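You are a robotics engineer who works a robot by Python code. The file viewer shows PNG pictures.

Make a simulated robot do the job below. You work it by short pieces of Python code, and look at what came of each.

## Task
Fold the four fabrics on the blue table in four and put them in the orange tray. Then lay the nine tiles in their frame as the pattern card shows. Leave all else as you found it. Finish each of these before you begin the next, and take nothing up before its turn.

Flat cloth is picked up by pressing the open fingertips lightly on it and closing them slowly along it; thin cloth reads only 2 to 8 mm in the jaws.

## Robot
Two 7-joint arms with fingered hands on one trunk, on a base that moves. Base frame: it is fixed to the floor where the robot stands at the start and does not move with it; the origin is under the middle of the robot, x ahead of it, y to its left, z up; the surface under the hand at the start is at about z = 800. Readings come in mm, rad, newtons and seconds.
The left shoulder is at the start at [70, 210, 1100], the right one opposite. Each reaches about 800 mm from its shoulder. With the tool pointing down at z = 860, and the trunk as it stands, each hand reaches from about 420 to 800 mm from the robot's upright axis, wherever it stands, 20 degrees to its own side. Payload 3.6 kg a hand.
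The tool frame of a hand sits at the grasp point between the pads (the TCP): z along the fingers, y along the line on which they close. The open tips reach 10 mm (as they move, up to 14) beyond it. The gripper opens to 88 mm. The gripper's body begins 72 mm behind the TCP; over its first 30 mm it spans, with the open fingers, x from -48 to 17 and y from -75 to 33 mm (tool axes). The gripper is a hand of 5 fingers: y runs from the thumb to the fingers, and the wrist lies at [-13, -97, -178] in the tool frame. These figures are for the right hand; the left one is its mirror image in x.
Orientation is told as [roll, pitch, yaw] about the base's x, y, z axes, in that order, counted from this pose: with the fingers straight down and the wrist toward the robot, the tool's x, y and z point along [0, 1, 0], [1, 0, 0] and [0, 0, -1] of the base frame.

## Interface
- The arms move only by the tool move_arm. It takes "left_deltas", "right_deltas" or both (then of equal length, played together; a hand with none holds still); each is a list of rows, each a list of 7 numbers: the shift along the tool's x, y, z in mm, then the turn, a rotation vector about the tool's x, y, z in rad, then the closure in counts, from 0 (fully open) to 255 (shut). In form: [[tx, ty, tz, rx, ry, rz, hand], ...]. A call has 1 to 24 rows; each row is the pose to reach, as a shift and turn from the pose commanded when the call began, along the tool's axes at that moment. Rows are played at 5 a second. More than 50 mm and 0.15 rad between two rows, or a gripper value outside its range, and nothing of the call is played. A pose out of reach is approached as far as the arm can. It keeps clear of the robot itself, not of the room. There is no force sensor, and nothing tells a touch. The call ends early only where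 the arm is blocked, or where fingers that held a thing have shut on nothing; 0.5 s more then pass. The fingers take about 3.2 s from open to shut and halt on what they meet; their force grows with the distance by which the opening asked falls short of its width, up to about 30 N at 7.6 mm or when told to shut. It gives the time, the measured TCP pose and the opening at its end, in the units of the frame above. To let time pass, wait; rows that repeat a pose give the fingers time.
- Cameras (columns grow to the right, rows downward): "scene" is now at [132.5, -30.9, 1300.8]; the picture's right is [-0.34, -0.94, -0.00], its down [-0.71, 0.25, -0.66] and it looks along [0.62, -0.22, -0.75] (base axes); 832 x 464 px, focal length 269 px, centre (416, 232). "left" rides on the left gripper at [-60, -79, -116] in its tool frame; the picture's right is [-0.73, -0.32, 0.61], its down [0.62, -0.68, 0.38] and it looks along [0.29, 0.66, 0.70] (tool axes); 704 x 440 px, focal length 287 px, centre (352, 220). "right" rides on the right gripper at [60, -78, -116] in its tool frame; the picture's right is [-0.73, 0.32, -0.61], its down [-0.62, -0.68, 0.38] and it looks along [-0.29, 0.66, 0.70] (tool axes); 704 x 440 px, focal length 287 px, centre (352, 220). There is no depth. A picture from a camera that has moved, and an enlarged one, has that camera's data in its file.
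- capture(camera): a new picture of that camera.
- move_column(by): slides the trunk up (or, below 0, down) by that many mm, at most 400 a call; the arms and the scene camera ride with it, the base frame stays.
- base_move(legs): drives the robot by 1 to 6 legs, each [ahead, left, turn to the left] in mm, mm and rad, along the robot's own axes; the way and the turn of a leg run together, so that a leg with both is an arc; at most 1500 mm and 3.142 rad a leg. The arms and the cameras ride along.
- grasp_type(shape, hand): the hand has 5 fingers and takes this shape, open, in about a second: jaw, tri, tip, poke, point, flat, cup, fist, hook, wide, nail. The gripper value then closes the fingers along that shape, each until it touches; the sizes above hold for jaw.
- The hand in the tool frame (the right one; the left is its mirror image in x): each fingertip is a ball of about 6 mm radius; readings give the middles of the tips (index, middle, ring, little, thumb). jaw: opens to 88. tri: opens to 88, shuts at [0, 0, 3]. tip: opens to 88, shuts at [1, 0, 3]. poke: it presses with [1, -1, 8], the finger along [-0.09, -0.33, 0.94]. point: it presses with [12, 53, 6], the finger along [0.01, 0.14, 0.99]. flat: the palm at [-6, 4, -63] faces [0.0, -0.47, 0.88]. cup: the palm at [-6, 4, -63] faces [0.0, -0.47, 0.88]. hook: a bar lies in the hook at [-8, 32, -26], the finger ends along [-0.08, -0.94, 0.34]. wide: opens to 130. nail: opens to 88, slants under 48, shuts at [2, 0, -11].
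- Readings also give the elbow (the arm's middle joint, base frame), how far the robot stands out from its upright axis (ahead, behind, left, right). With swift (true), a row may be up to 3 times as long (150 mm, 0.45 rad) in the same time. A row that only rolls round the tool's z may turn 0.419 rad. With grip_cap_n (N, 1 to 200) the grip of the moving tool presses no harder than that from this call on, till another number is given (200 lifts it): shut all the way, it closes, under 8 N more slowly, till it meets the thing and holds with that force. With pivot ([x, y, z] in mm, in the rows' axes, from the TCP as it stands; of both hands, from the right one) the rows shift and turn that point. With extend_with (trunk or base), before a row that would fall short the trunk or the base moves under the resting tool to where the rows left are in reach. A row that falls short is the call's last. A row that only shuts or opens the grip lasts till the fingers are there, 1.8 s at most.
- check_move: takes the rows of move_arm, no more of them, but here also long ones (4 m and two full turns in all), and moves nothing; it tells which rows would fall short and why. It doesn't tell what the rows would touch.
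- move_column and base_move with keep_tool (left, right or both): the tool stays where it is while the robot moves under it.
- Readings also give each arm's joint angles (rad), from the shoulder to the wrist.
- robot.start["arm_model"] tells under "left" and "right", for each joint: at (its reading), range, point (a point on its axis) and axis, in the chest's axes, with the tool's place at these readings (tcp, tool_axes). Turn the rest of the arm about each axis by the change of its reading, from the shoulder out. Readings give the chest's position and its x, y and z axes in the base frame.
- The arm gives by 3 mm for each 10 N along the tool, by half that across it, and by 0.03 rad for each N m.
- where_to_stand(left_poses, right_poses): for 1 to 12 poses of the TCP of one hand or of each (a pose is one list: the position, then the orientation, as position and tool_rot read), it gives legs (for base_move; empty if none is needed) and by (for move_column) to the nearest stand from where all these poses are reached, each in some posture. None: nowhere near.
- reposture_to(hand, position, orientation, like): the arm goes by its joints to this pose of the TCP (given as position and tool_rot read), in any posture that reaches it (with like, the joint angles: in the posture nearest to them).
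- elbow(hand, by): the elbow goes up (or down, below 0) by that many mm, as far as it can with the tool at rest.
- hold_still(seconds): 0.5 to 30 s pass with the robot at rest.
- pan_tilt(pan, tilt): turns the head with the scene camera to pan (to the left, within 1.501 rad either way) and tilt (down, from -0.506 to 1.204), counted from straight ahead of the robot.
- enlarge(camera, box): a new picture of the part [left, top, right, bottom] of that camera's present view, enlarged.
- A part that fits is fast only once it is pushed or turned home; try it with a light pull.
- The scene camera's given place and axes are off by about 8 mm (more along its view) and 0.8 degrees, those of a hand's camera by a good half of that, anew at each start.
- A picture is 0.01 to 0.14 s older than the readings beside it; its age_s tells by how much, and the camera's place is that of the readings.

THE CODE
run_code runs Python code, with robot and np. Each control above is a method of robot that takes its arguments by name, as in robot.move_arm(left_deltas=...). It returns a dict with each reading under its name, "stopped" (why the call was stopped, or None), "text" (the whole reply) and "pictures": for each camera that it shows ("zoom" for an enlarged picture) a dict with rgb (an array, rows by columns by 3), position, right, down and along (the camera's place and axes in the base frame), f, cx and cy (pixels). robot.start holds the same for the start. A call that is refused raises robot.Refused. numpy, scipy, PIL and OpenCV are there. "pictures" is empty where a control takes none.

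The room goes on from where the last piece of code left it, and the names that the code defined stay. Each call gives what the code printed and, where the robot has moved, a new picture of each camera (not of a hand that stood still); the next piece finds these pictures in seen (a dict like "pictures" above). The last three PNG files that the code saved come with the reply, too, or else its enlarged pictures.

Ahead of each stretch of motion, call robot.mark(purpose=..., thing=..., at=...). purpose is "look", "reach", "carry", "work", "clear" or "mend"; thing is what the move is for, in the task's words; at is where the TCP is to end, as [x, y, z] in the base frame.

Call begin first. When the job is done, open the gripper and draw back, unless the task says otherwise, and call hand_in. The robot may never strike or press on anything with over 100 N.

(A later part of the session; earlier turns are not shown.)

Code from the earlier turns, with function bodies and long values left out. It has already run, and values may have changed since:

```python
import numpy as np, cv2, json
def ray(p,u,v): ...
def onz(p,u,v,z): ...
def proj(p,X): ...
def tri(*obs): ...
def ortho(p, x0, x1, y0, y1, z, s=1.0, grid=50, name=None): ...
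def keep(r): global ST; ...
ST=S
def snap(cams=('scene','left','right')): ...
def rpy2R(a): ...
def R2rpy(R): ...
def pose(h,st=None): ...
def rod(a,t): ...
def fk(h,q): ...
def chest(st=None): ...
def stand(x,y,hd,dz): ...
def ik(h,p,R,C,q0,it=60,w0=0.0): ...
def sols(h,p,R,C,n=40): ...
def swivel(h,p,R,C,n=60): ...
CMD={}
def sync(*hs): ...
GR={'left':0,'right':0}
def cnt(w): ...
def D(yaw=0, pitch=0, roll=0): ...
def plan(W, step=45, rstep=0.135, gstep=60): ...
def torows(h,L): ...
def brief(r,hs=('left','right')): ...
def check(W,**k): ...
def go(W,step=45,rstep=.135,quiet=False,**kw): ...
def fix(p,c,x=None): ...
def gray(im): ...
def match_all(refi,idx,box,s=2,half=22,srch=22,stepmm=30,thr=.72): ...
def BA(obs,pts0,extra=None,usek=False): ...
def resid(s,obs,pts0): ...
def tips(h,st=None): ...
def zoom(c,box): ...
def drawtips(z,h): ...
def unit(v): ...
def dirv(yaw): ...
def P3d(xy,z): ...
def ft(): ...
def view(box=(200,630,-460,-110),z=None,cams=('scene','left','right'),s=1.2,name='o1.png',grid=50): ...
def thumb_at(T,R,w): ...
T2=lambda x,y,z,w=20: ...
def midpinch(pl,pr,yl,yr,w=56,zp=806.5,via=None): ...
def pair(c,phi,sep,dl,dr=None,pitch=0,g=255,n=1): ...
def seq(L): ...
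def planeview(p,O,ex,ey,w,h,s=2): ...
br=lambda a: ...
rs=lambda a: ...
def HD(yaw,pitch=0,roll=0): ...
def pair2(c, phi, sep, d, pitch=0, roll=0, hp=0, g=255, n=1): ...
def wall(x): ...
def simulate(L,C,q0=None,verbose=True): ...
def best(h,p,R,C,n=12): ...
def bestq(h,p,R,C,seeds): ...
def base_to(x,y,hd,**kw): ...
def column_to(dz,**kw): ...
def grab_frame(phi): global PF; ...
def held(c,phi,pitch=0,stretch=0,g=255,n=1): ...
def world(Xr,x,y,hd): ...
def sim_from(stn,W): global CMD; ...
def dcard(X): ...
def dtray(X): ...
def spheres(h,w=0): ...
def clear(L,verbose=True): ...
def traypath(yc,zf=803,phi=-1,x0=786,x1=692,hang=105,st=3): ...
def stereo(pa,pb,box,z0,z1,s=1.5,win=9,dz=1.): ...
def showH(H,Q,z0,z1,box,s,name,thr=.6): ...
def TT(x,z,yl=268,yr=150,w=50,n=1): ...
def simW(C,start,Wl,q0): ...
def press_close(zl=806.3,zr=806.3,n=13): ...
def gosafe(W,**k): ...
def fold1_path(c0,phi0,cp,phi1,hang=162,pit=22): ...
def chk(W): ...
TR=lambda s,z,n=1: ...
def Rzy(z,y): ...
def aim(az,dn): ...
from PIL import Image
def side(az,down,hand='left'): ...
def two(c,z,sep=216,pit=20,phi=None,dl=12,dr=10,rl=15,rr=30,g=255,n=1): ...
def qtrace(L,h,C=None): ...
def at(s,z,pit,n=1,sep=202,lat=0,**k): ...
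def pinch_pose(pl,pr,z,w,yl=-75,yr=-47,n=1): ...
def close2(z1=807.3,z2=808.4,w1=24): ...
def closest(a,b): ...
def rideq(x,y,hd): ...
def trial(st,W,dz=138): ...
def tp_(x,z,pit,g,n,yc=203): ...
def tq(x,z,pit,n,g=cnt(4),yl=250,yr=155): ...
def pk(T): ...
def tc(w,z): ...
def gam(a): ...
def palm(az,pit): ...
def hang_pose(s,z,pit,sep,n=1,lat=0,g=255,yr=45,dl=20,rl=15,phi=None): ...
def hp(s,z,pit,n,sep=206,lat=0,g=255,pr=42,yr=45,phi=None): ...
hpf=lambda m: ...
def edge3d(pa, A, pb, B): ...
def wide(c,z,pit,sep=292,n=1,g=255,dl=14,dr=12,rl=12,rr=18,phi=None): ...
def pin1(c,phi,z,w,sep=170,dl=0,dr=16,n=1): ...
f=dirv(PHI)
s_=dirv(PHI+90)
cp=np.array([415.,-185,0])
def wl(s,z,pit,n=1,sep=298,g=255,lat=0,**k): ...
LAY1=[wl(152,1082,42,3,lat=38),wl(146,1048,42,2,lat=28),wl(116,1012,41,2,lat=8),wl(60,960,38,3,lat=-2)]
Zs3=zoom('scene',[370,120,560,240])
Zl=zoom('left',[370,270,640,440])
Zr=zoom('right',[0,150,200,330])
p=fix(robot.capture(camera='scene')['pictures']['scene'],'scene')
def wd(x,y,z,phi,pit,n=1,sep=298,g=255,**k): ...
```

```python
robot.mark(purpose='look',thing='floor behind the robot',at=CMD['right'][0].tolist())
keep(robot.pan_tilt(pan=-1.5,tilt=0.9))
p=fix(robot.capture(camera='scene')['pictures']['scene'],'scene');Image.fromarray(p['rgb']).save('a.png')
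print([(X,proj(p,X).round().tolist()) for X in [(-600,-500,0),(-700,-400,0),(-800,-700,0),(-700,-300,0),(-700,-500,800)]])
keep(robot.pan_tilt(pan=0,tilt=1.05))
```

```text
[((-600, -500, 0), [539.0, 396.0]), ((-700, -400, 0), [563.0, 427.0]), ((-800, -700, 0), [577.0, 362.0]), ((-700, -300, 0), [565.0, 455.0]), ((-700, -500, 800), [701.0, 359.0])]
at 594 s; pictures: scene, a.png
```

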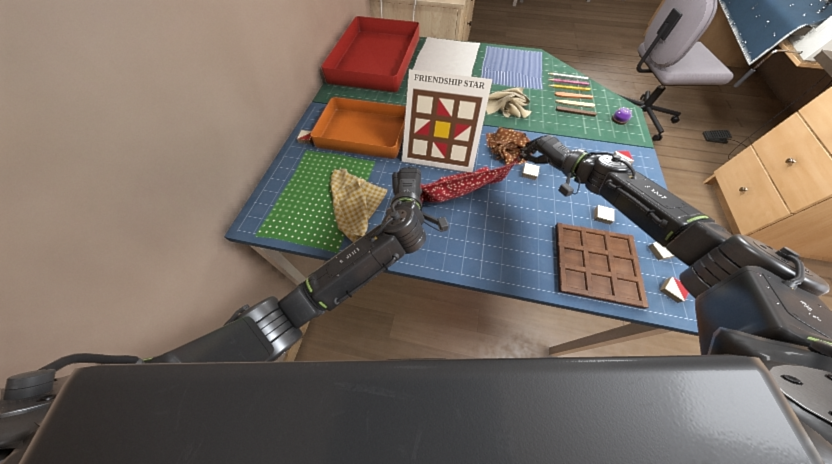

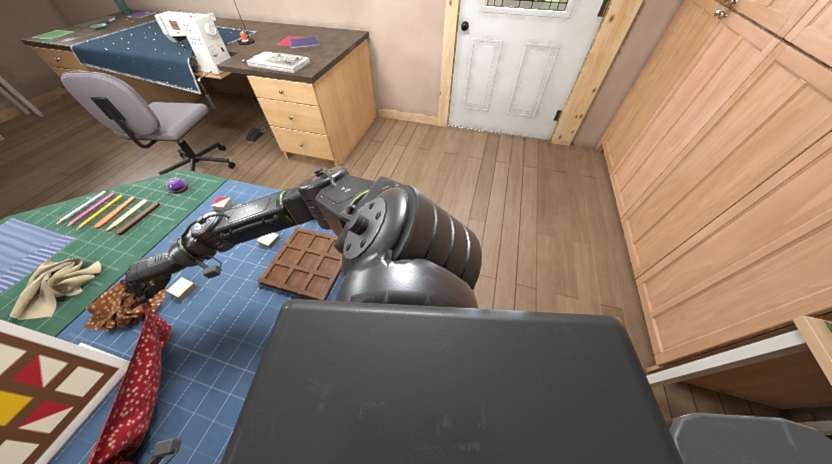

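```python
for u,v in[(600,150),(635,280),(655,365),(648,380)]:print((u,v),onz(p,u,v,0).round())
for z in(700,750,800):print(z,onz(p,795,320,z).round(),onz(p,832,370,z).round(),onz(p,805,342,z).round())
for z in(450,600,800,1000,1200):print('grey',z,onz(p,680,420,z).round(),onz(p,800,420,z).round())
print(p['position'])
```

```text
(600, 150) [-1254. -2683.     0.]
(635, 280) [-1212. -1279.     0.]
(655, 365) [-1183.  -776.     0.]
(648, 380) [-1128.  -694.     0.]
700 [-1107.  -731.   700.] [-1119.  -595.   700.] [-1096.  -663.   700.]
750 [-1042.  -697.   750.] [-1053.  -569.   750.] [-1031.  -633.   750.]
800 [-977. -662.  800.] [-987. -543.  800.] [-967. -603.  800.]
grey 450 [-876. -441.  450.] [-1248.  -528.   450.]
grey 600 [-761. -405.  600.] [-1079.  -479.   600.]
grey 800 [-607. -356.  800.] [-854. -414.  800.]
grey 1000 [-453. -308. 1000.] [-629. -349. 1000.]
grey 1200 [-300. -259. 1200.] [-404. -284. 1200.]
[ -74.52 -188.42 1492.63]
at 594 s; pictures: none, as the robot has not moved
```

```python
E1=[wd(440,-175,1040,20,42,3),wd(345,-165,1082,10,42,3)]
print(chk(seq(E1)));simulate(plan(seq(E1)),chest())
# after base move to heading 0
old=dict(CMD)
for h in CMD:CMD[h]=E1[-1][h][:2]
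st=(-325,-118,0);new,el=rideq(*st);print({h:new[h][0].round() for h in new})
CMD.update(new)
E2=[wd(150,-243,880,0,25,5),wd(190,-240,846,2,15,2),wd(270,-225,834,10,8,3),wd(330,-205,830,17,5,2)]
for dz in(195,150):
    o=simulate(plan(seq(E2)),stand(st[0],st[1],0,dz))
CMD.update(old)
```

```text
every row is in reach
left err 0.0 margin 0.20 wall 190 q [ 0.38  0.51 -0.91  2.31 -0.33 -1.12  0.89] elbow end [ -17.  246. 1042.]
right err 0.0 margin 0.28 wall 854 q [-0.48  1.3   0.09  2.23 -0.23 -0.23  1.5 ] elbow end [  -2. -610. 1210.]
{'left': array([ 152.,  -95., 1082.]), 'right': array([ 152., -393., 1082.])}
left err 0.0 margin 0.26 wall 213 q [ 0.62  0.23 -0.93  1.16  0.15 -0.81  1.  ] elbow end [ -60.  142. 1057.]
right err 59.7 margin 0.08 wall 822 q [ 1.2   0.35 -2.26  0.42  0.18  0.65  1.89] elbow end [  19. -410. 1171.]
left err 0.0 margin 0.17 wall 216 q [ 0.61  0.26 -0.85  1.32  0.17 -0.95  0.94] elbow end [ -61.  152. 1013.]
right err 39.8 margin 0.03 wall 835 q [ 1.28  0.3  -2.53  0.36  0.41  0.74  1.92] elbow end [  29. -401. 1143.]
at 598 s; pictures: scene
```

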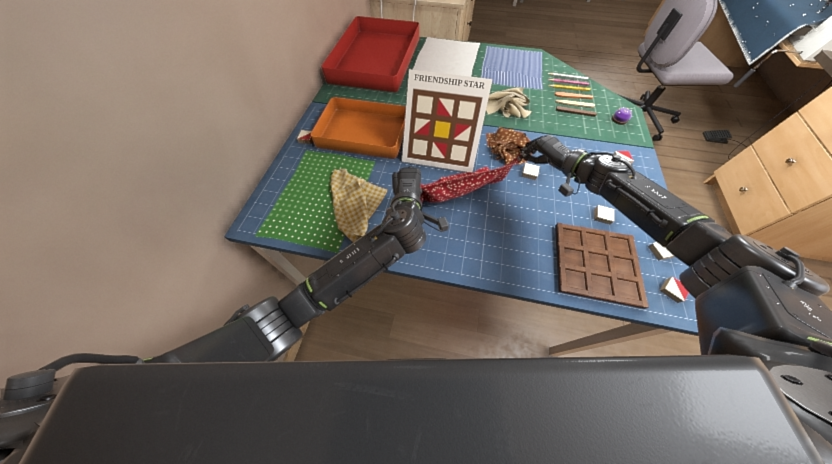

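```python
robot.mark(purpose='mend',thing='red fabric: turned-under corner',at=[150,-392,880])
go(seq(E1),quiet=True)
base_to(-322,-118,0)
print({h:CMD[h][0].round() for h in CMD})
W=seq([wd(148,-243,900,0,25,6)]);print(chk(W))
Zs3=zoom('scene',[340,120,620,300]);Image.fromarray(gam(Zs3['rgb'])).save('a.png');ft()
```

```text
["left joints allow a turn about the tool's z of: [5.411, -0.873]", "right joints allow a turn about the tool's z of: [1.222, -4.887]"]
base [-322.8, -117.3, -0.001] stands [500.0, 270.0, 410.0, 580.0] None
{'left': array([ 157.,  -96., 1081.]), 'right': array([ 157., -394., 1082.])}
every row is in reach
left [[-3.7, -7.1, -0.7], [9.7, 1.1, 4.7], [23.1, -1.4, 1.8], [35.3, 0.2, -10.4], [2.2, 13.3, -5.6]] z [1077.1 1078.4 1079.  1089.3 1094.1]
right [[5.7, 1.4, 3.4], [-11.4, 4.0, 5.9], [-23.1, -0.8, -0.7], [-34.1, -0.3, -10.5], [-2.4, 4.4, 0.0]] z [1081.2 1079.4 1080.1 1086.8 1084.9]
at 602 s; pictures: scene, right, left, a.png
```

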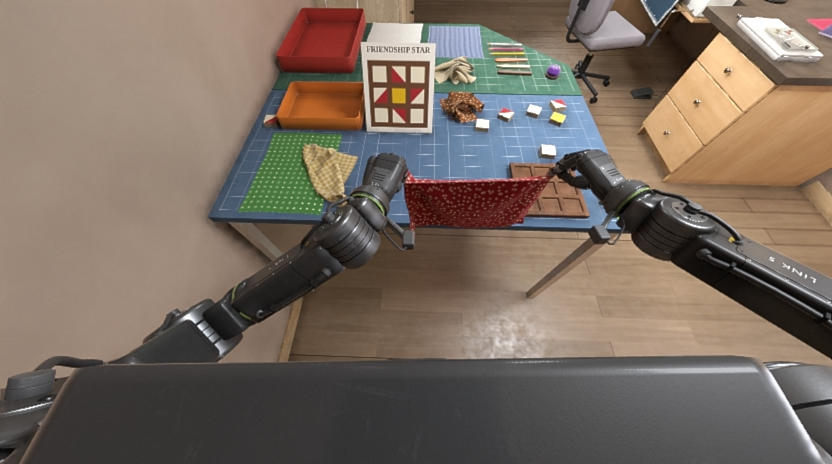

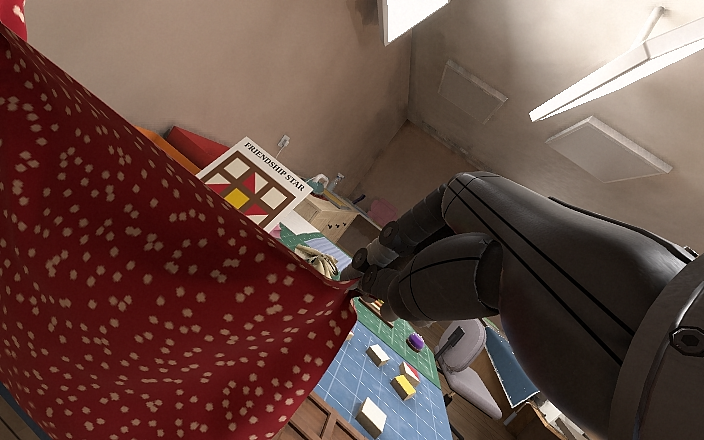

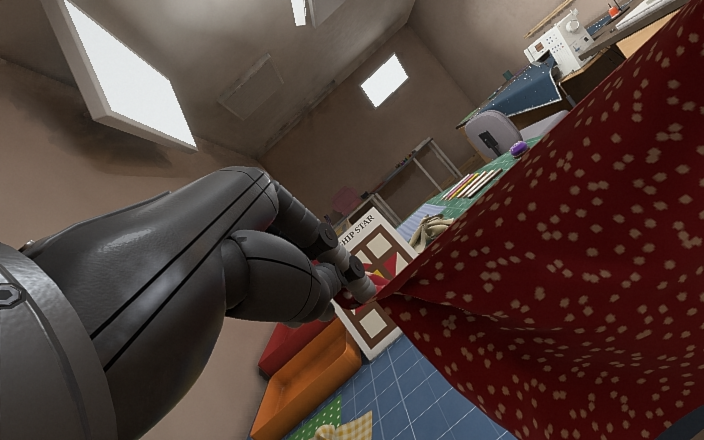

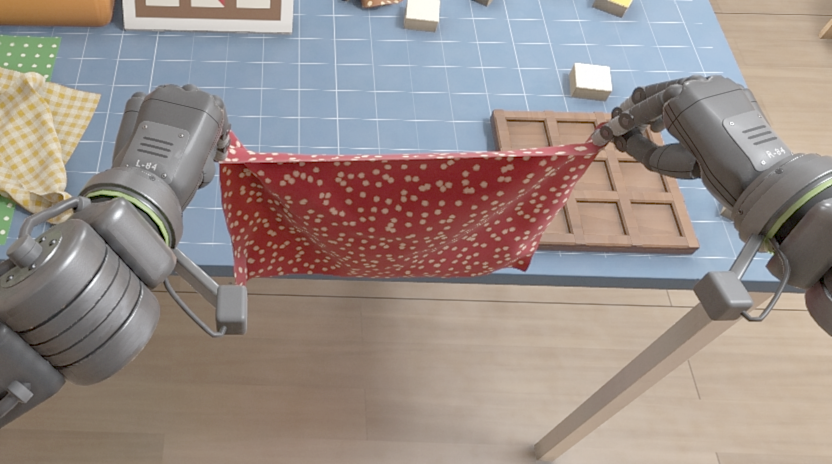

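```python
print(ST['robot x, y, heading'],{h:pose(h)[0].round() for h in CMD},GR)
E2=[wd(146,-240,900,0,27,7),wd(150,-240,856,0,22,2),wd(200,-238,842,2,15,3),wd(268,-226,834,9,8,4)]
W=seq(E2);print(chk(W));simulate(plan(W),chest())
```

```text
[-322.8, -117.3, -0.001] {'left': array([ 157.,  -96., 1081.]), 'right': array([ 157., -394., 1082.])} {'left': 255, 'right': 255}
every row is in reach
left err 0.0 margin 0.25 wall 214 q [ 0.53  0.32 -0.97  1.37  0.11 -0.8   0.97] elbow end [ -85.  167. 1045.]
right err 0.0 margin 0.33 wall 903 q [ 1.2   0.63 -2.13  0.86  0.24  0.35  1.69] elbow end [ -12. -487. 1185.]
at 606 s; pictures: scene
```

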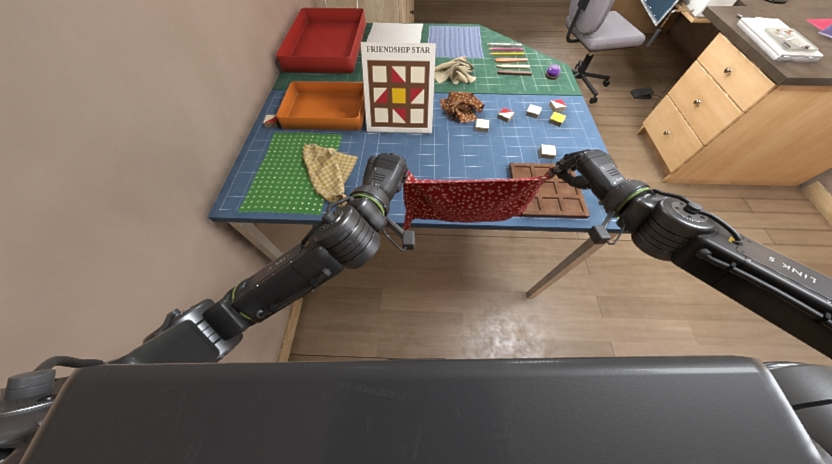

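```python
E2=[wd(126,-240,1066,0,40,3),wd(128,-240,990,0,34,3),wd(140,-240,862,0,24,4),wd(200,-238,842,2,15,4),wd(268,-226,834,9,8,5)]
W=seq(E2);t=chk(W);print(t)
if 'every row' in t:
    robot.mark(purpose='work',thing='red fabric: lay it flat',at=E2[-1]['right'][0].tolist())
    go(W);ft()
    Zs3=zoom('scene',[370,160,570,300]);Image.fromarray(gam(Zs3['rgb'])).save('a.png')
```

```text
every row is in reach
["left joints allow a turn about the tool's z of: [0.698, -1.047]", "right joints allow a turn about the tool's z of: [2.094, -0.349]"]
 left p=[243.9 -79.4 833.8] err=[-0.79 -0.57 -0.2 ] rerr=[0.1  0.13 0.07] w=0.0 elb=[-87.0, 169.0, 1045.0] q=[ 0.53  0.33 -0.97  1.39  0.1  -0.81  0.98]
 right p=[ 291.5 -372.5  834.3] err=[0.19 0.67 0.3 ] rerr=[-0.09  0.06  0.  ] w=0.0 elb=[-13.0, -490.0, 1189.0] q=[ 1.21  0.64 -2.15  0.89  0.28  0.34  1.66]
 t 613.7 chest [-317.3, -117.5, 1294.7] stands [650.0, 270.0, 360.0, 450.0] stopped: None
left [[-3.7, -7.1, -0.7], [9.7, 1.1, 4.7], [23.1, -1.4, 1.8], [35.3, 0.2, -10.4], [2.2, 13.3, -5.6]] z [834.2 827.7 827.9 838.  840.7]
right [[5.7, 1.4, 3.4], [-11.4, 4.0, 5.9], [-23.1, -0.8, -0.7], [-34.1, -0.3, -10.5], [-2.4, 4.4, 0.0]] z [832.9 826.1 828.4 834.7 834.2]
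at 614 s; pictures: scene, right, left, a.png
```

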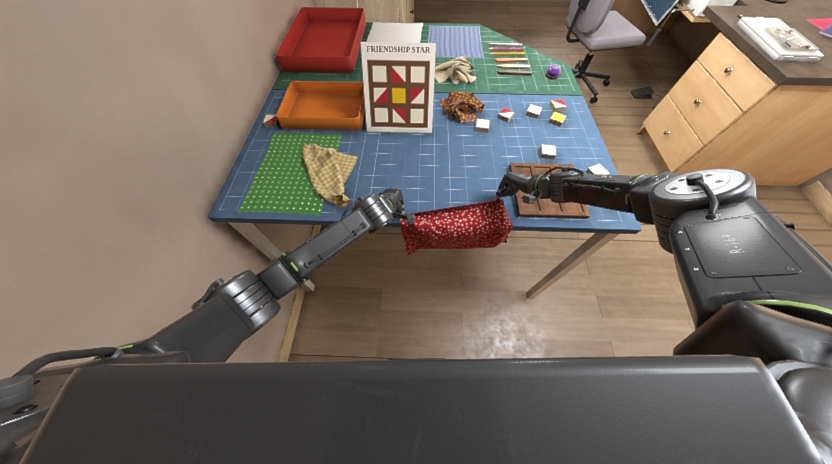

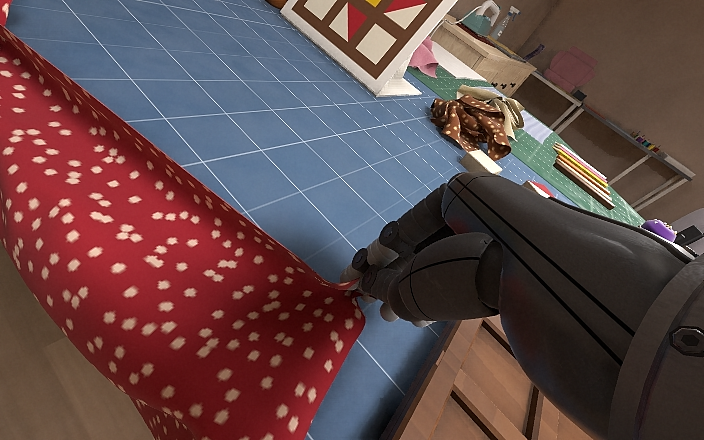

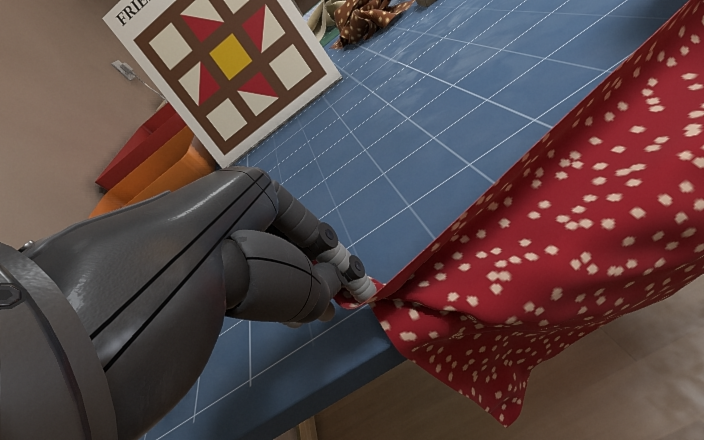

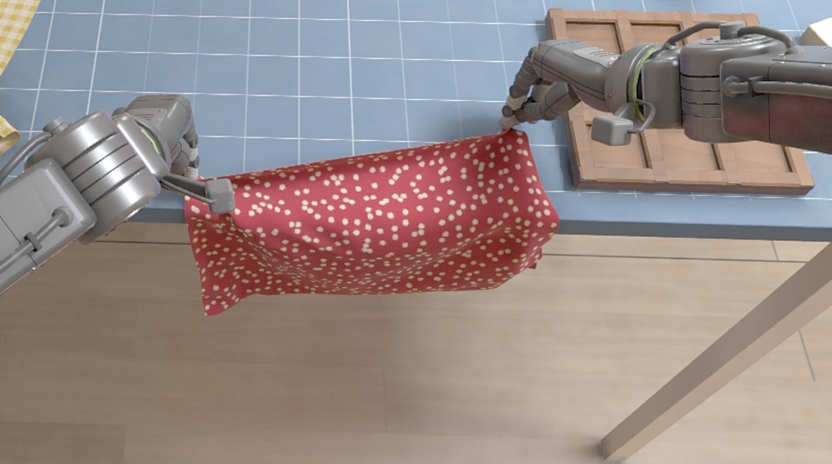

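```python
robot.mark(purpose='work',thing='red fabric: lay it flat',at=[563,-278,834])
base_to(-97,-201,16)
print({h:CMD[h][0].round() for h in CMD});ft()
Zs3=zoom('scene',[350,150,570,300]);Image.fromarray(gam(Zs3['rgb'])).save('a.png')
```

```text
base [-99.9, -200.1, 0.279] stands [650.0, 270.0, 360.0, 450.0] None
{'left': array([436., -12., 833.]), 'right': array([ 561., -281.,  834.])}
left [[-3.7, -7.1, -0.7], [10.0, -0.2, 4.6], [23.1, -1.4, 1.8], [35.3, 0.2, -10.4], [2.2, 13.3, -5.6]] z [833.7 827.1 827.4 837.5 840.2]
right [[5.7, 1.4, 3.4], [-11.4, 4.0, 5.9], [-23.1, -0.8, -0.7], [-34.1, -0.3, -10.5], [-2.4, 4.4, 0.0]] z [832.  825.3 827.6 834.  833.4]
at 616 s; pictures: scene, right, left, a.png
```

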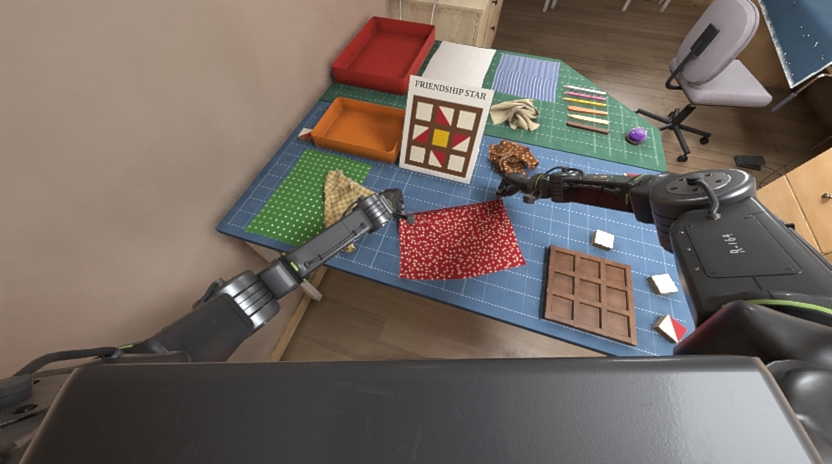

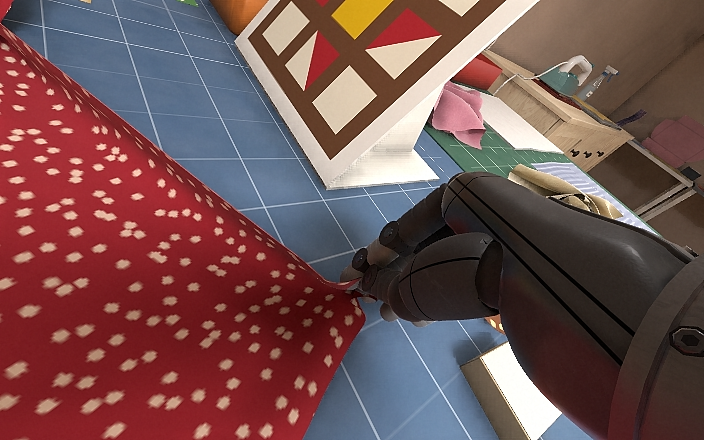

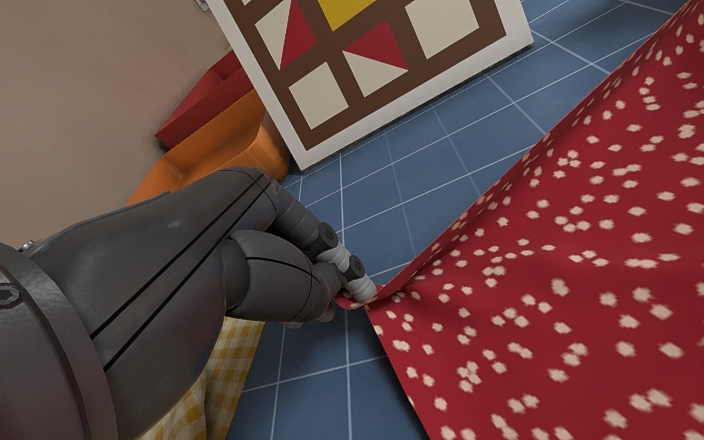

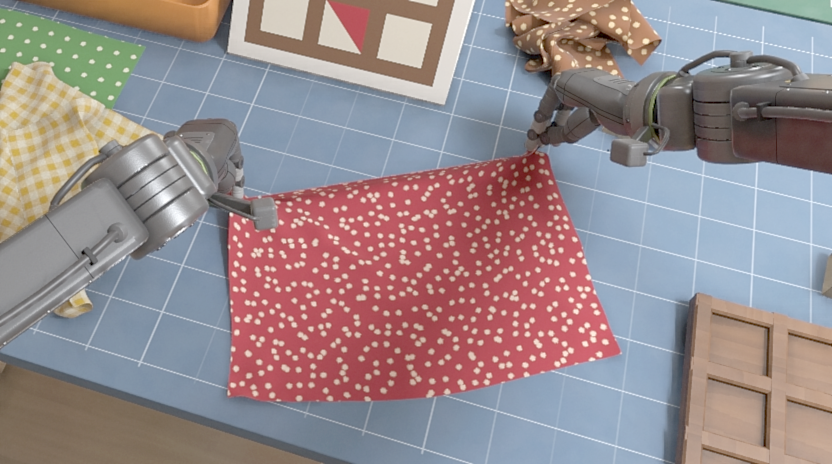

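```python
PHI=25;f=dirv(PHI);s_=dirv(PHI+90);c0=(CMD['left'][0]+CMD['right'][0])/2;print(c0)
def we(s,z,pit,n,g=255,sep=298,**k):
    c=c0+f*s;return wd(c[0],c[1],z,PHI,pit,n,sep=sep,g=g,rl=8,rr=10,dl=8,dr=12,**k)
A=[we(10,821,2,3)];B=[we(10,821,2,1,cnt(34)),we(12,820,2,1,cnt(34)),we(42,817,4,3,cnt(34)),we(48,875,8,2,cnt(44))]
t=chk(seq(A+B));print(t);simulate(plan(seq(A+B)),chest())
```

```text
[ 498.25 -146.1   833.4 ]
every row is in reach
left err 0.0 margin 0.46 wall 303 q [ 0.65  0.25 -0.94  1.3   0.1  -0.95  1.  ] elbow end [  89.  127. 1063.]
right err 0.0 margin 0.20 wall 780 q [ 1.37  0.53 -2.33  0.86  0.26  0.25  1.79] elbow end [ 322. -443. 1221.]
at 620 s; pictures: scene
```

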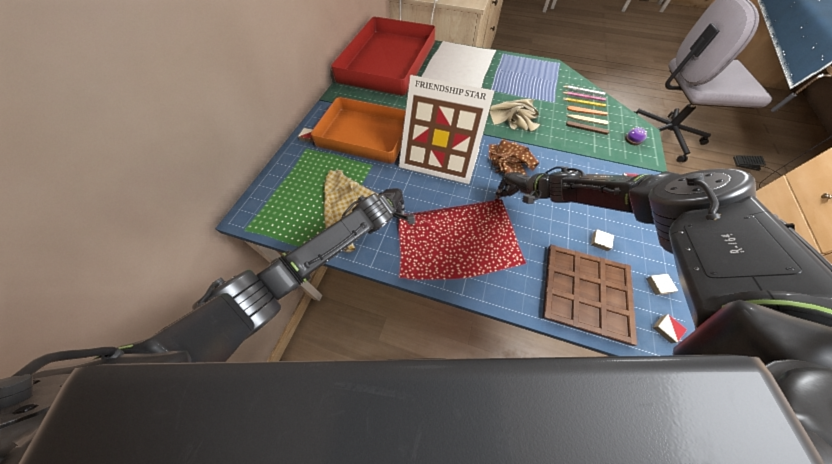

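```python
go(seq(A),quiet=True)
robot.mark(purpose='clear',thing='red fabric',at=B[-1]['right'][0].tolist())
go(seq(B[:2]));ft()
```

```text
["left joints allow a turn about the tool's z of: [0.698, -0.873]", "right joints allow a turn about the tool's z of: [0.349, -0.349]"]
["left joints allow a turn about the tool's z of: [0.698, -1.047]", "right joints allow a turn about the tool's z of: [1.745, -0.349]"]
 left p=[444.9  -6.3 820.7] err=[-1.26 -0.31  0.7 ] rerr=[0.   0.04 0.21] w=35.1 elb=[70.0, 116.0, 1049.0] q=[ 0.58  0.24 -0.95  1.25  0.12 -0.92  1.  ]
 right p=[ 571.5 -274.6  821.1] err=[-0.6   1.47  1.1 ] rerr=[0.16 0.04 0.14] w=35.9 elb=[313.0, -437.0, 1197.0] q=[ 1.29  0.5  -2.38  0.81  0.25  0.27  1.84]
 t 627.0 chest [-94.9, -201.1, 1294.7] stands [680.0, 270.0, 340.0, 410.0] stopped: None
left [[-4.6, 23.0, 2.9], [8.7, 24.3, 2.7], [22.6, 23.4, 0.1], [35.9, 25.1, -9.7], [0.9, -23.0, 1.5]] z [819.2 817.7 818.4 826.4 818.3]
right [[5.1, 23.2, 3.1], [-9.3, 22.6, 3.0], [-22.9, 23.0, 0.2], [-36.2, 24.8, -10.1], [0.0, -23.5, 2.6]] z [819.6 817.3 817.8 825.8 817.8]
at 627 s; pictures: scene, right, left
```

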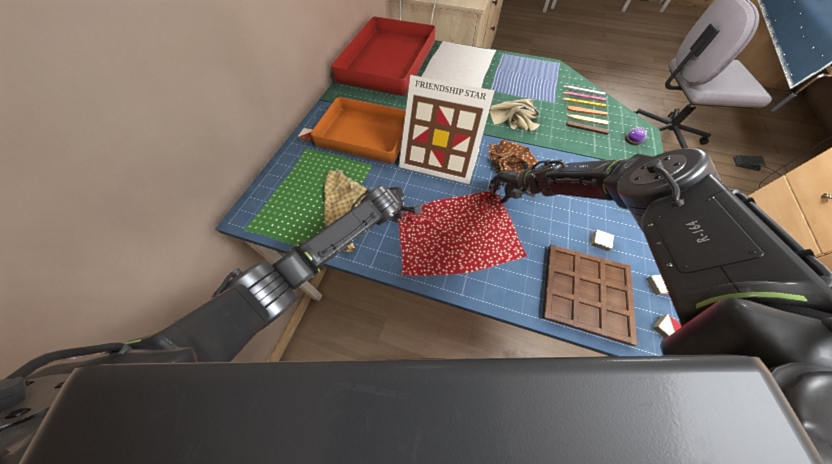

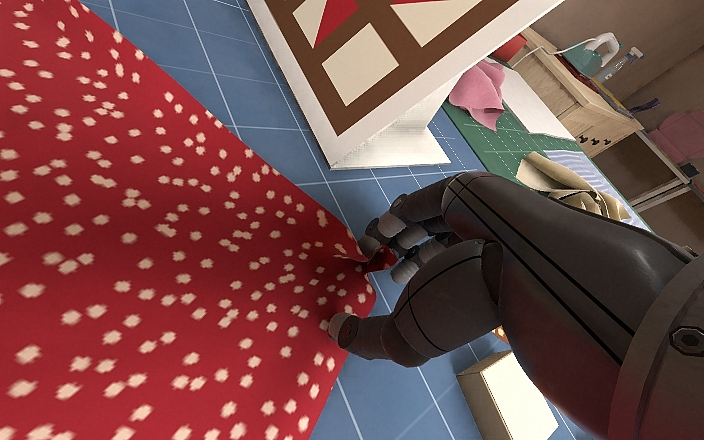

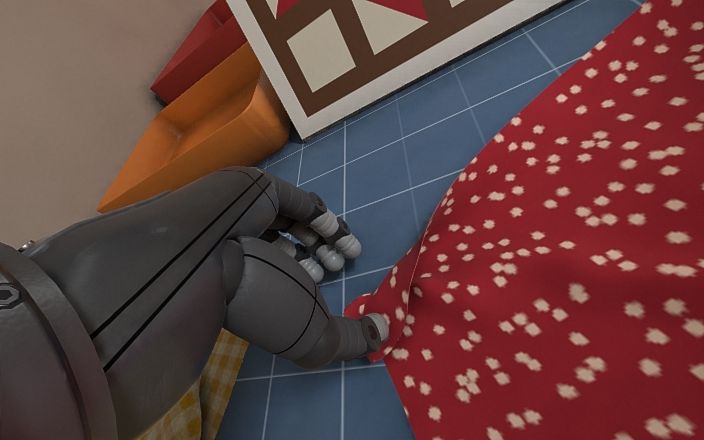

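```python
Zl=zoom('left',[300,220,500,390]);Image.fromarray(gam(Zl['rgb'])).save('a.png')
Zr=zoom('right',[290,200,470,360]);Image.fromarray(gam(Zr['rgb'])).save('b.png')
Zs3=zoom('scene',[380,170,530,250]);Image.fromarray(gam(Zs3['rgb'])).save('c.png')
```

```text
at 627 s; pictures: a.png, b.png, c.png
```

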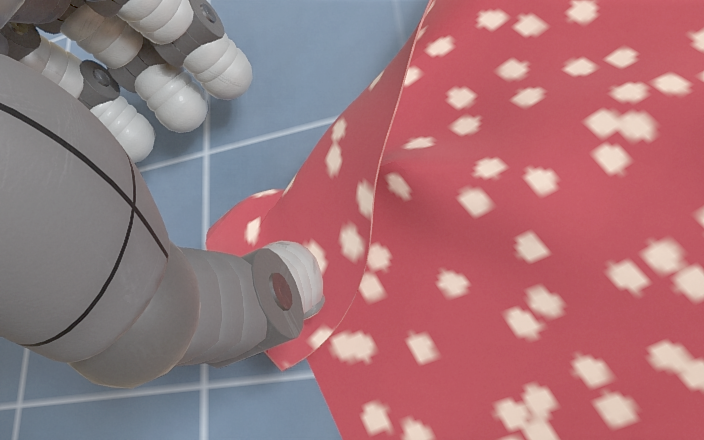

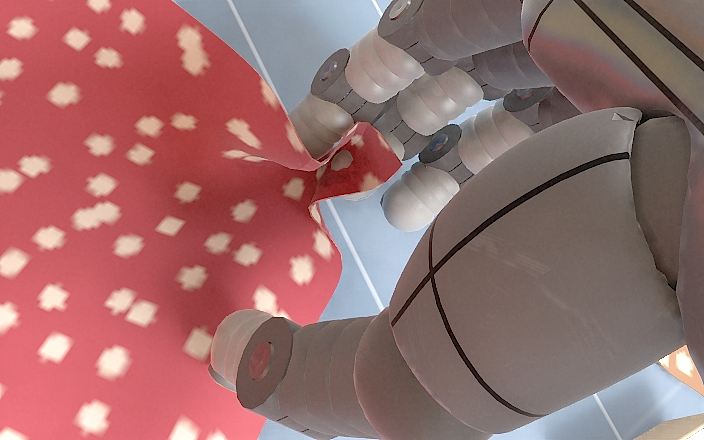

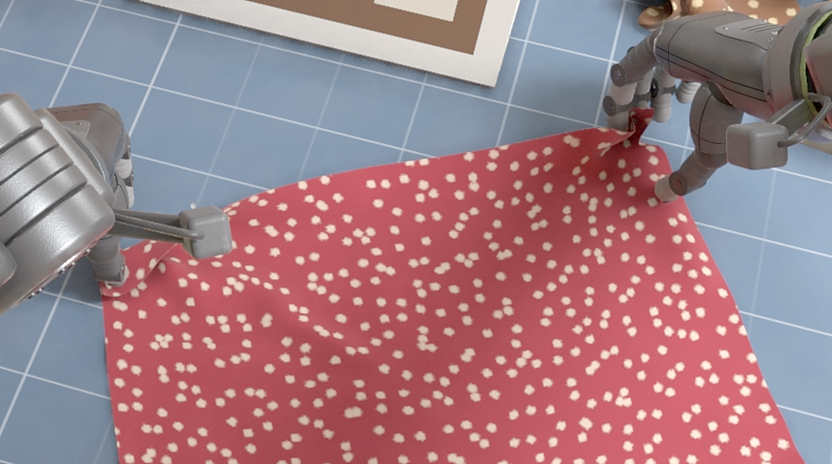

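```python
a=CMD['left'][0].copy();b=CMD['right'][0].copy()
W={'left':[(P3d(a+f*10,816),None,cnt(34),2),(P3d(a+f*52+s_*6,815),None,cnt(34),4)],
   'right':[(P3d(b+f*2,828),None,cnt(40),2),(P3d(b+f*2+s_*4,848),None,cnt(46),4)]}
robot.mark(purpose='work',thing='red fabric: smooth its corner',at=W['left'][-1][0].tolist())
go(W);ft()
Zs3=zoom('scene',[380,170,530,280]);Image.fromarray(gam(Zs3['rgb'])).save('c.png')
```

```text
["left joints allow a turn about the tool's z of: [0.524, -0.873]", "right joints allow a turn about the tool's z of: [0.175, -0.524]"]
 left p=[489.9  21.3 816. ] err=[-0.85 -0.13  1.  ] rerr=[0.   0.04 0.21] w=35.1 elb=[107.0, 101.0, 1071.0] q=[ 0.7   0.16 -0.94  0.96  0.23 -0.77  0.88]
 right p=[ 571.1 -270.6  849. ] err=[-1.12  1.    1.  ] rerr=[0.16 0.04 0.14] w=44.7 elb=[319.0, -447.0, 1227.0] q=[ 1.4   0.53 -2.44  0.96  0.24  0.22  1.88]
 t 628.7 chest [-94.5, -201.2, 1294.7] stands [690.0, 270.0, 310.0, 430.0] stopped: None
left [[-4.6, 23.0, 2.9], [8.7, 24.3, 2.7], [22.6, 23.4, 0.1], [35.9, 25.1, -9.7], [0.9, -23.0, 1.5]] z [814.5 813.  813.7 821.7 813.6]
right [[4.6, 28.6, 3.0], [-9.8, 28.1, 2.6], [-24.3, 29.1, -0.1], [-36.5, 31.8, -9.9], [0.3, -30.3, 2.2]] z [847.7 845.7 845.9 853.6 845.9]
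at 629 s; pictures: scene, right, left, c.png
```

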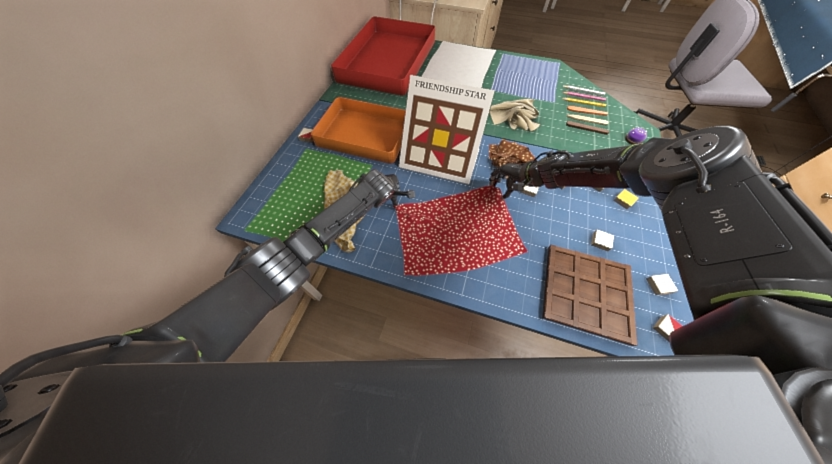

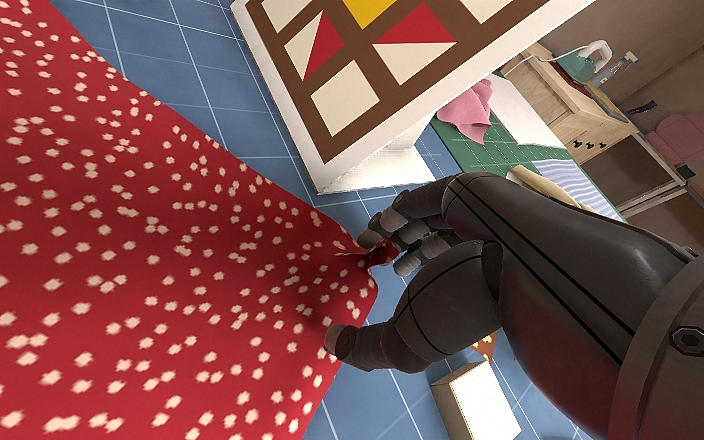

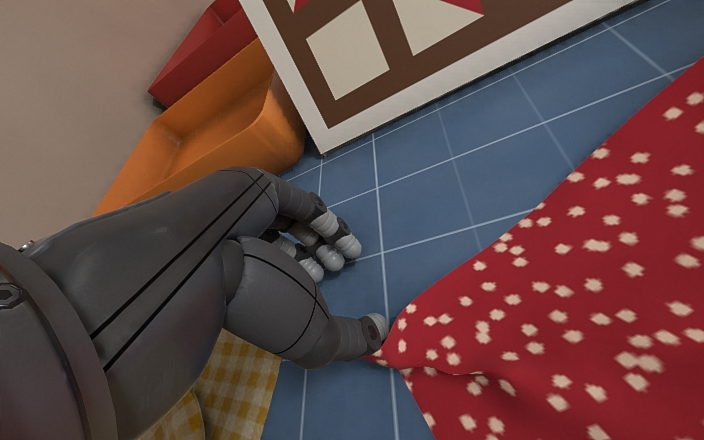

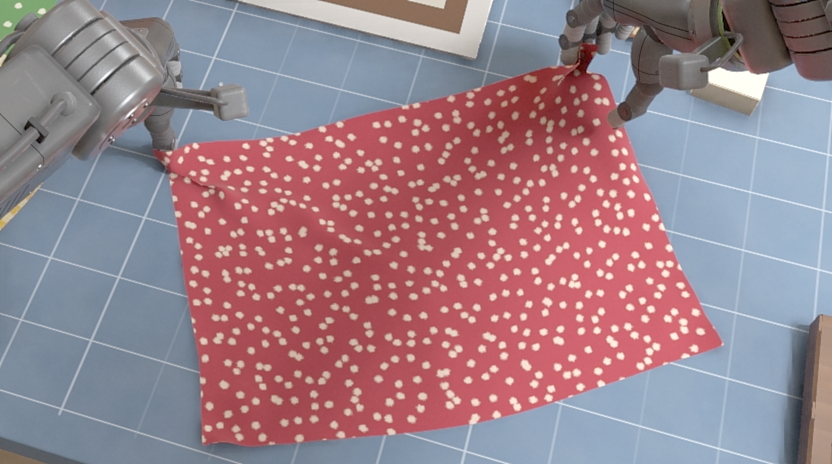

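```python
robot.mark(purpose='clear',thing='red fabric',at=CMD['right'][0].tolist())
r=keep(robot.grasp_type(shape='tip',hand='right'));print(r['text'][:300]);GR['right']=0;ft()
Zs3=zoom('scene',[380,170,530,280]);Image.fromarray(gam(Zs3['rgb'])).save('c.png')
```

```text
t: 629.6
left_position: [489.9, 21.1, 815.9]
left_tool_rot: [-0.134, -0.035, 0.293]
left_width: 35.1
left_shape: jaw
left_fingertips: [[-4.6, 23.0, 2.9], [8.7, 24.3, 2.7], [22.6, 23.4, 0.1], [35.9, 25.1, -9.7], [0.9, -23.0, 1.5]]
left_joint angles: [0.698, 0.159, -0.937, 0.956, 0.225, -0.768, 0.885]
left [[-4.6, 23.0, 2.9], [8.7, 24.3, 2.7], [22.6, 23.4, 0.1], [35.9, 25.1, -9.7], [0.9, -23.0, 1.5]] z [814.4 812.9 813.6 821.6 813.5]
right [[0.9, 48.9, 2.8], [-8.6, -2.5, -37.5], [-20.6, -7.5, -42.6], [-30.5, -8.4, -47.3], [-0.4, -50.0, 0.7]] z [848.2 884.7 887.6 890.6 847. ]
at 630 s; pictures: scene, right, c.png
```

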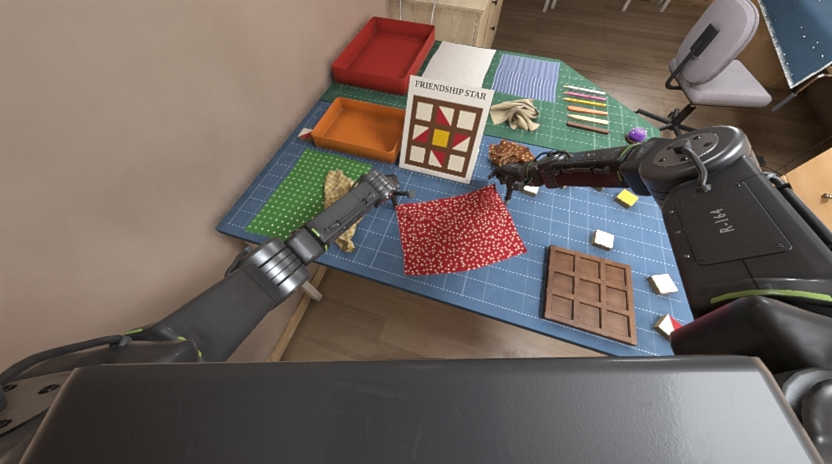

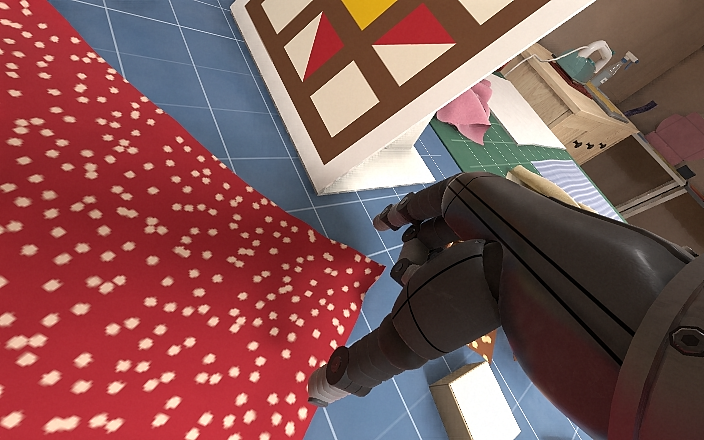

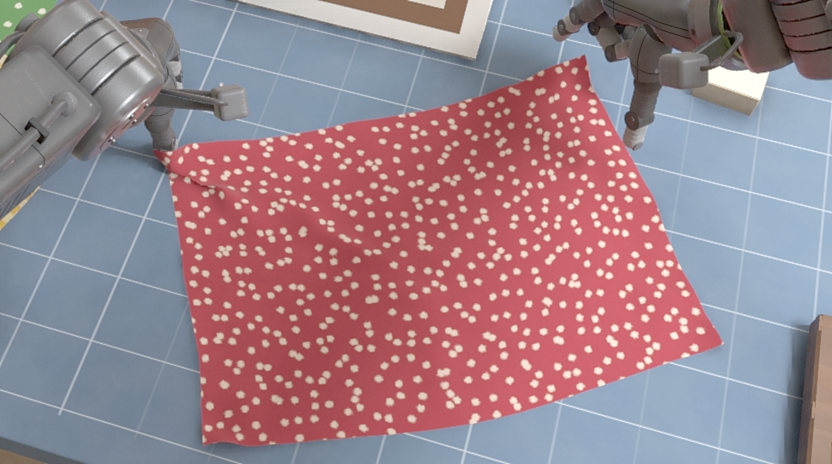

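```python
a=CMD['left'][0].copy();b=CMD['right'][0].copy()
W={'left':[(P3d(a+f*6,850),None,cnt(40),2),((470,25,915),D(-15,4,-6),cnt(50),3)],
   'right':[(P3d(b-f*4,875),None,0,2),((500,-300,915),D(12,6,6),0,3)]}
print(chk(W))
robot.mark(purpose='clear',thing='red fabric',at=[500,-300,915])
go(W,quiet=True)
keep(robot.grasp_type(shape='jaw',hand='right'));GR['right']=0
V=view((200,660,-440,100),cams=('scene',),s=1.6)
```

```text
every row is in reach
["left joints allow a turn about the tool's z of: [1.047, -1.047]", "right joints allow a turn about the tool's z of: [2.618, -2.443]"]
at 633 s; pictures: scene, right, left, o1.png
```

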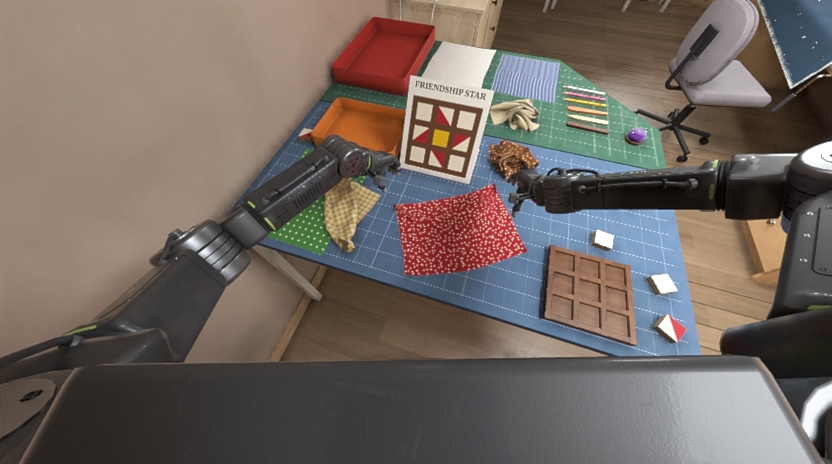

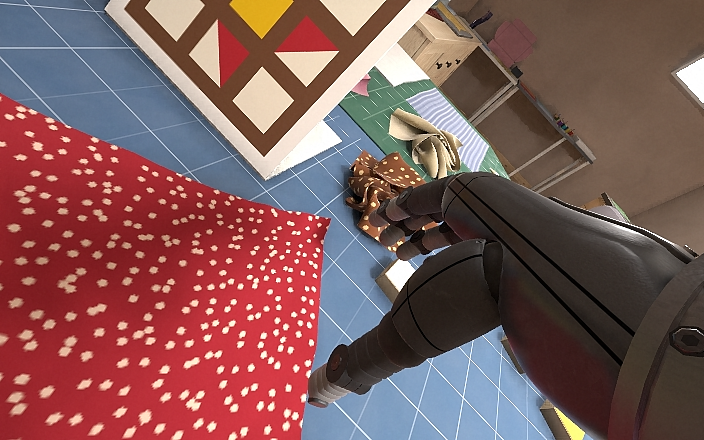

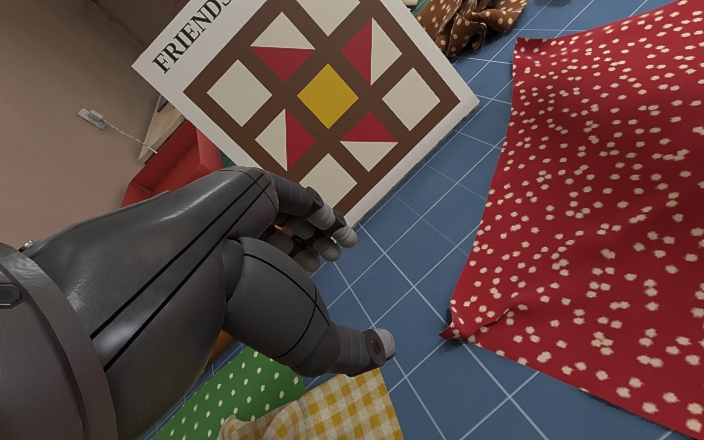

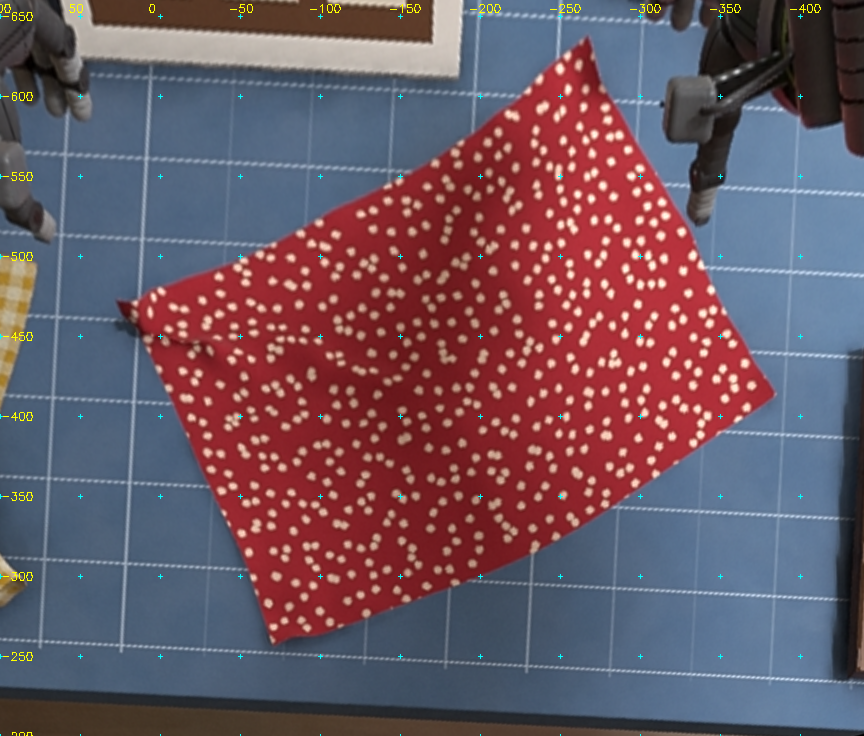

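```python
c1=np.array([425.,-180,0]);ph1=-62.6
def pin1(c,phi,z,w,sep=150,dl=-4,dr=14,n=1):
    u=dirv(phi+90)*sep/2;c=P3d(c,z)
    return {'left':(c+u,D(phi+dl,0.3,-4),cnt(w),n),'right':(c-u,D(phi+dr,0.3,4),cnt(w),n)}
T=pin1(c1,ph1,807,50);clear({h:[T[h][:3]] for h in T})
def trial2(st,Ws,verbose=True):
    old=dict(CMD);new,el=rideq(*st[:3]);CMD.update(new)
    try:
        L=plan(Ws);C=stand(st[0],st[1],np.radians(st[2]),st[3]);o=simulate(L,C,verbose=False);c=clear(L,False)
        mw=min(np.hypot(*(C[1].T@(p_+R@[13 if h=='left' else -13,-97,-178]-C[0]))[:2]) for h in L for p_,R,g in L[h])
    finally: CMD.update(old)
    print(st,[(h,round(o[h]['err']),round(float(o[h]['margin']),2),round(o[h]['wall'])) for h in o],'wrist',round(mw),c)
    return o
for st in [(-12,-123,0,195),(-12,-123,0,138),(5,-115,0,138),(-20,-110,-5,138),(-20,-90,-5,138),(0,-90,-8,160)]:
    o=trial2(st,seq([pin1(c1,ph1,860,50),pin1(c1,ph1,807,50),pin1(c1,ph1,900,0)]))
    print('    ',o['left']['q'].round(2),o['right']['q'].round(2))
```

```text
{'left': {'card': 67, 'tray': 181, 'wall': 476}, 'right': {'card': 225, 'tray': 335, 'wall': 591}, 'hands': 33}
(-12, -123, 0, 195) [('left', 0, 0.51, 235), ('right', 36, 0.03, 587)] wrist 282 {'left': {'card': 39, 'tray': 148, 'wall': 418}, 'right': {'card': 188, 'tray': 335, 'wall': 591}, 'hands': 33}
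     [ 0.84  0.38 -1.21  1.45  1.13 -0.91 -0.27] [ 1.63  0.12 -2.43  2.04  0.99 -1.38  2.97]
(-12, -123, 0, 138) [('left', 0, 0.38, 222), ('right', 36, 0.03, 586)] wrist 282 {'left': {'card': 39, 'tray': 148, 'wall': 418}, 'right': {'card': 188, 'tray': 335, 'wall': 591}, 'hands': 33}
     [ 0.9   0.41 -1.16  1.57  1.14 -1.03 -0.18] [ 1.82  0.13 -2.39  2.17  1.13 -1.38  2.97]
(5, -115, 0, 138) [('left', 0, 0.38, 213), ('right', 49, 0.03, 588)] wrist 267 {'left': {'card': 27, 'tray': 142, 'wall': 411}, 'right': {'card': 178, 'tray': 335, 'wall': 591}, 'hands': 33}
     [ 0.88  0.42 -1.17  1.64  1.09 -1.04 -0.11] [ 1.82  0.16 -2.4   2.22  1.11 -1.38  2.97]
(-20, -110, -5, 138) [('left', 0, 0.4, 231), ('right', 14, 0.03, 585)] wrist 292 {'left': {'card': 41, 'tray': 181, 'wall': 447}, 'right': {'card': 212, 'tray': 335, 'wall': 591}, 'hands': 33}
     [ 0.88  0.49 -1.13  1.61  1.12 -1.02 -0.13] [ 1.81  0.06 -2.39  2.15  1.09 -1.38  2.97]
(-20, -90, -5, 138) [('left', 0, 0.39, 216), ('right', 12, 0.03, 585)] wrist 296 {'left': {'card': 42, 'tray': 167, 'wall': 430}, 'right': {'card': 207, 'tray': 335, 'wall': 591}, 'hands': 33}
     [ 0.89  0.43 -1.14  1.58  1.1  -1.02 -0.1 ] [ 1.82  0.13 -2.42  2.19  1.03 -1.38  2.97]
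(0, -90, -8, 160) [('left', 0, 0.44, 216), ('right', 19, 0.03, 587)] wrist 276 {'left': {'card': 26, 'tray': 181, 'wall': 454}, 'right': {'card': 213, 'tray': 335, 'wall': 591}, 'hands': 33}
     [ 0.82  0.52 -1.15  1.68  1.03 -0.97 -0.03] [ 1.75  0.07 -2.42  2.15  1.   -1.38  2.97]
at 633 s; pictures: none, as the robot has not moved
```

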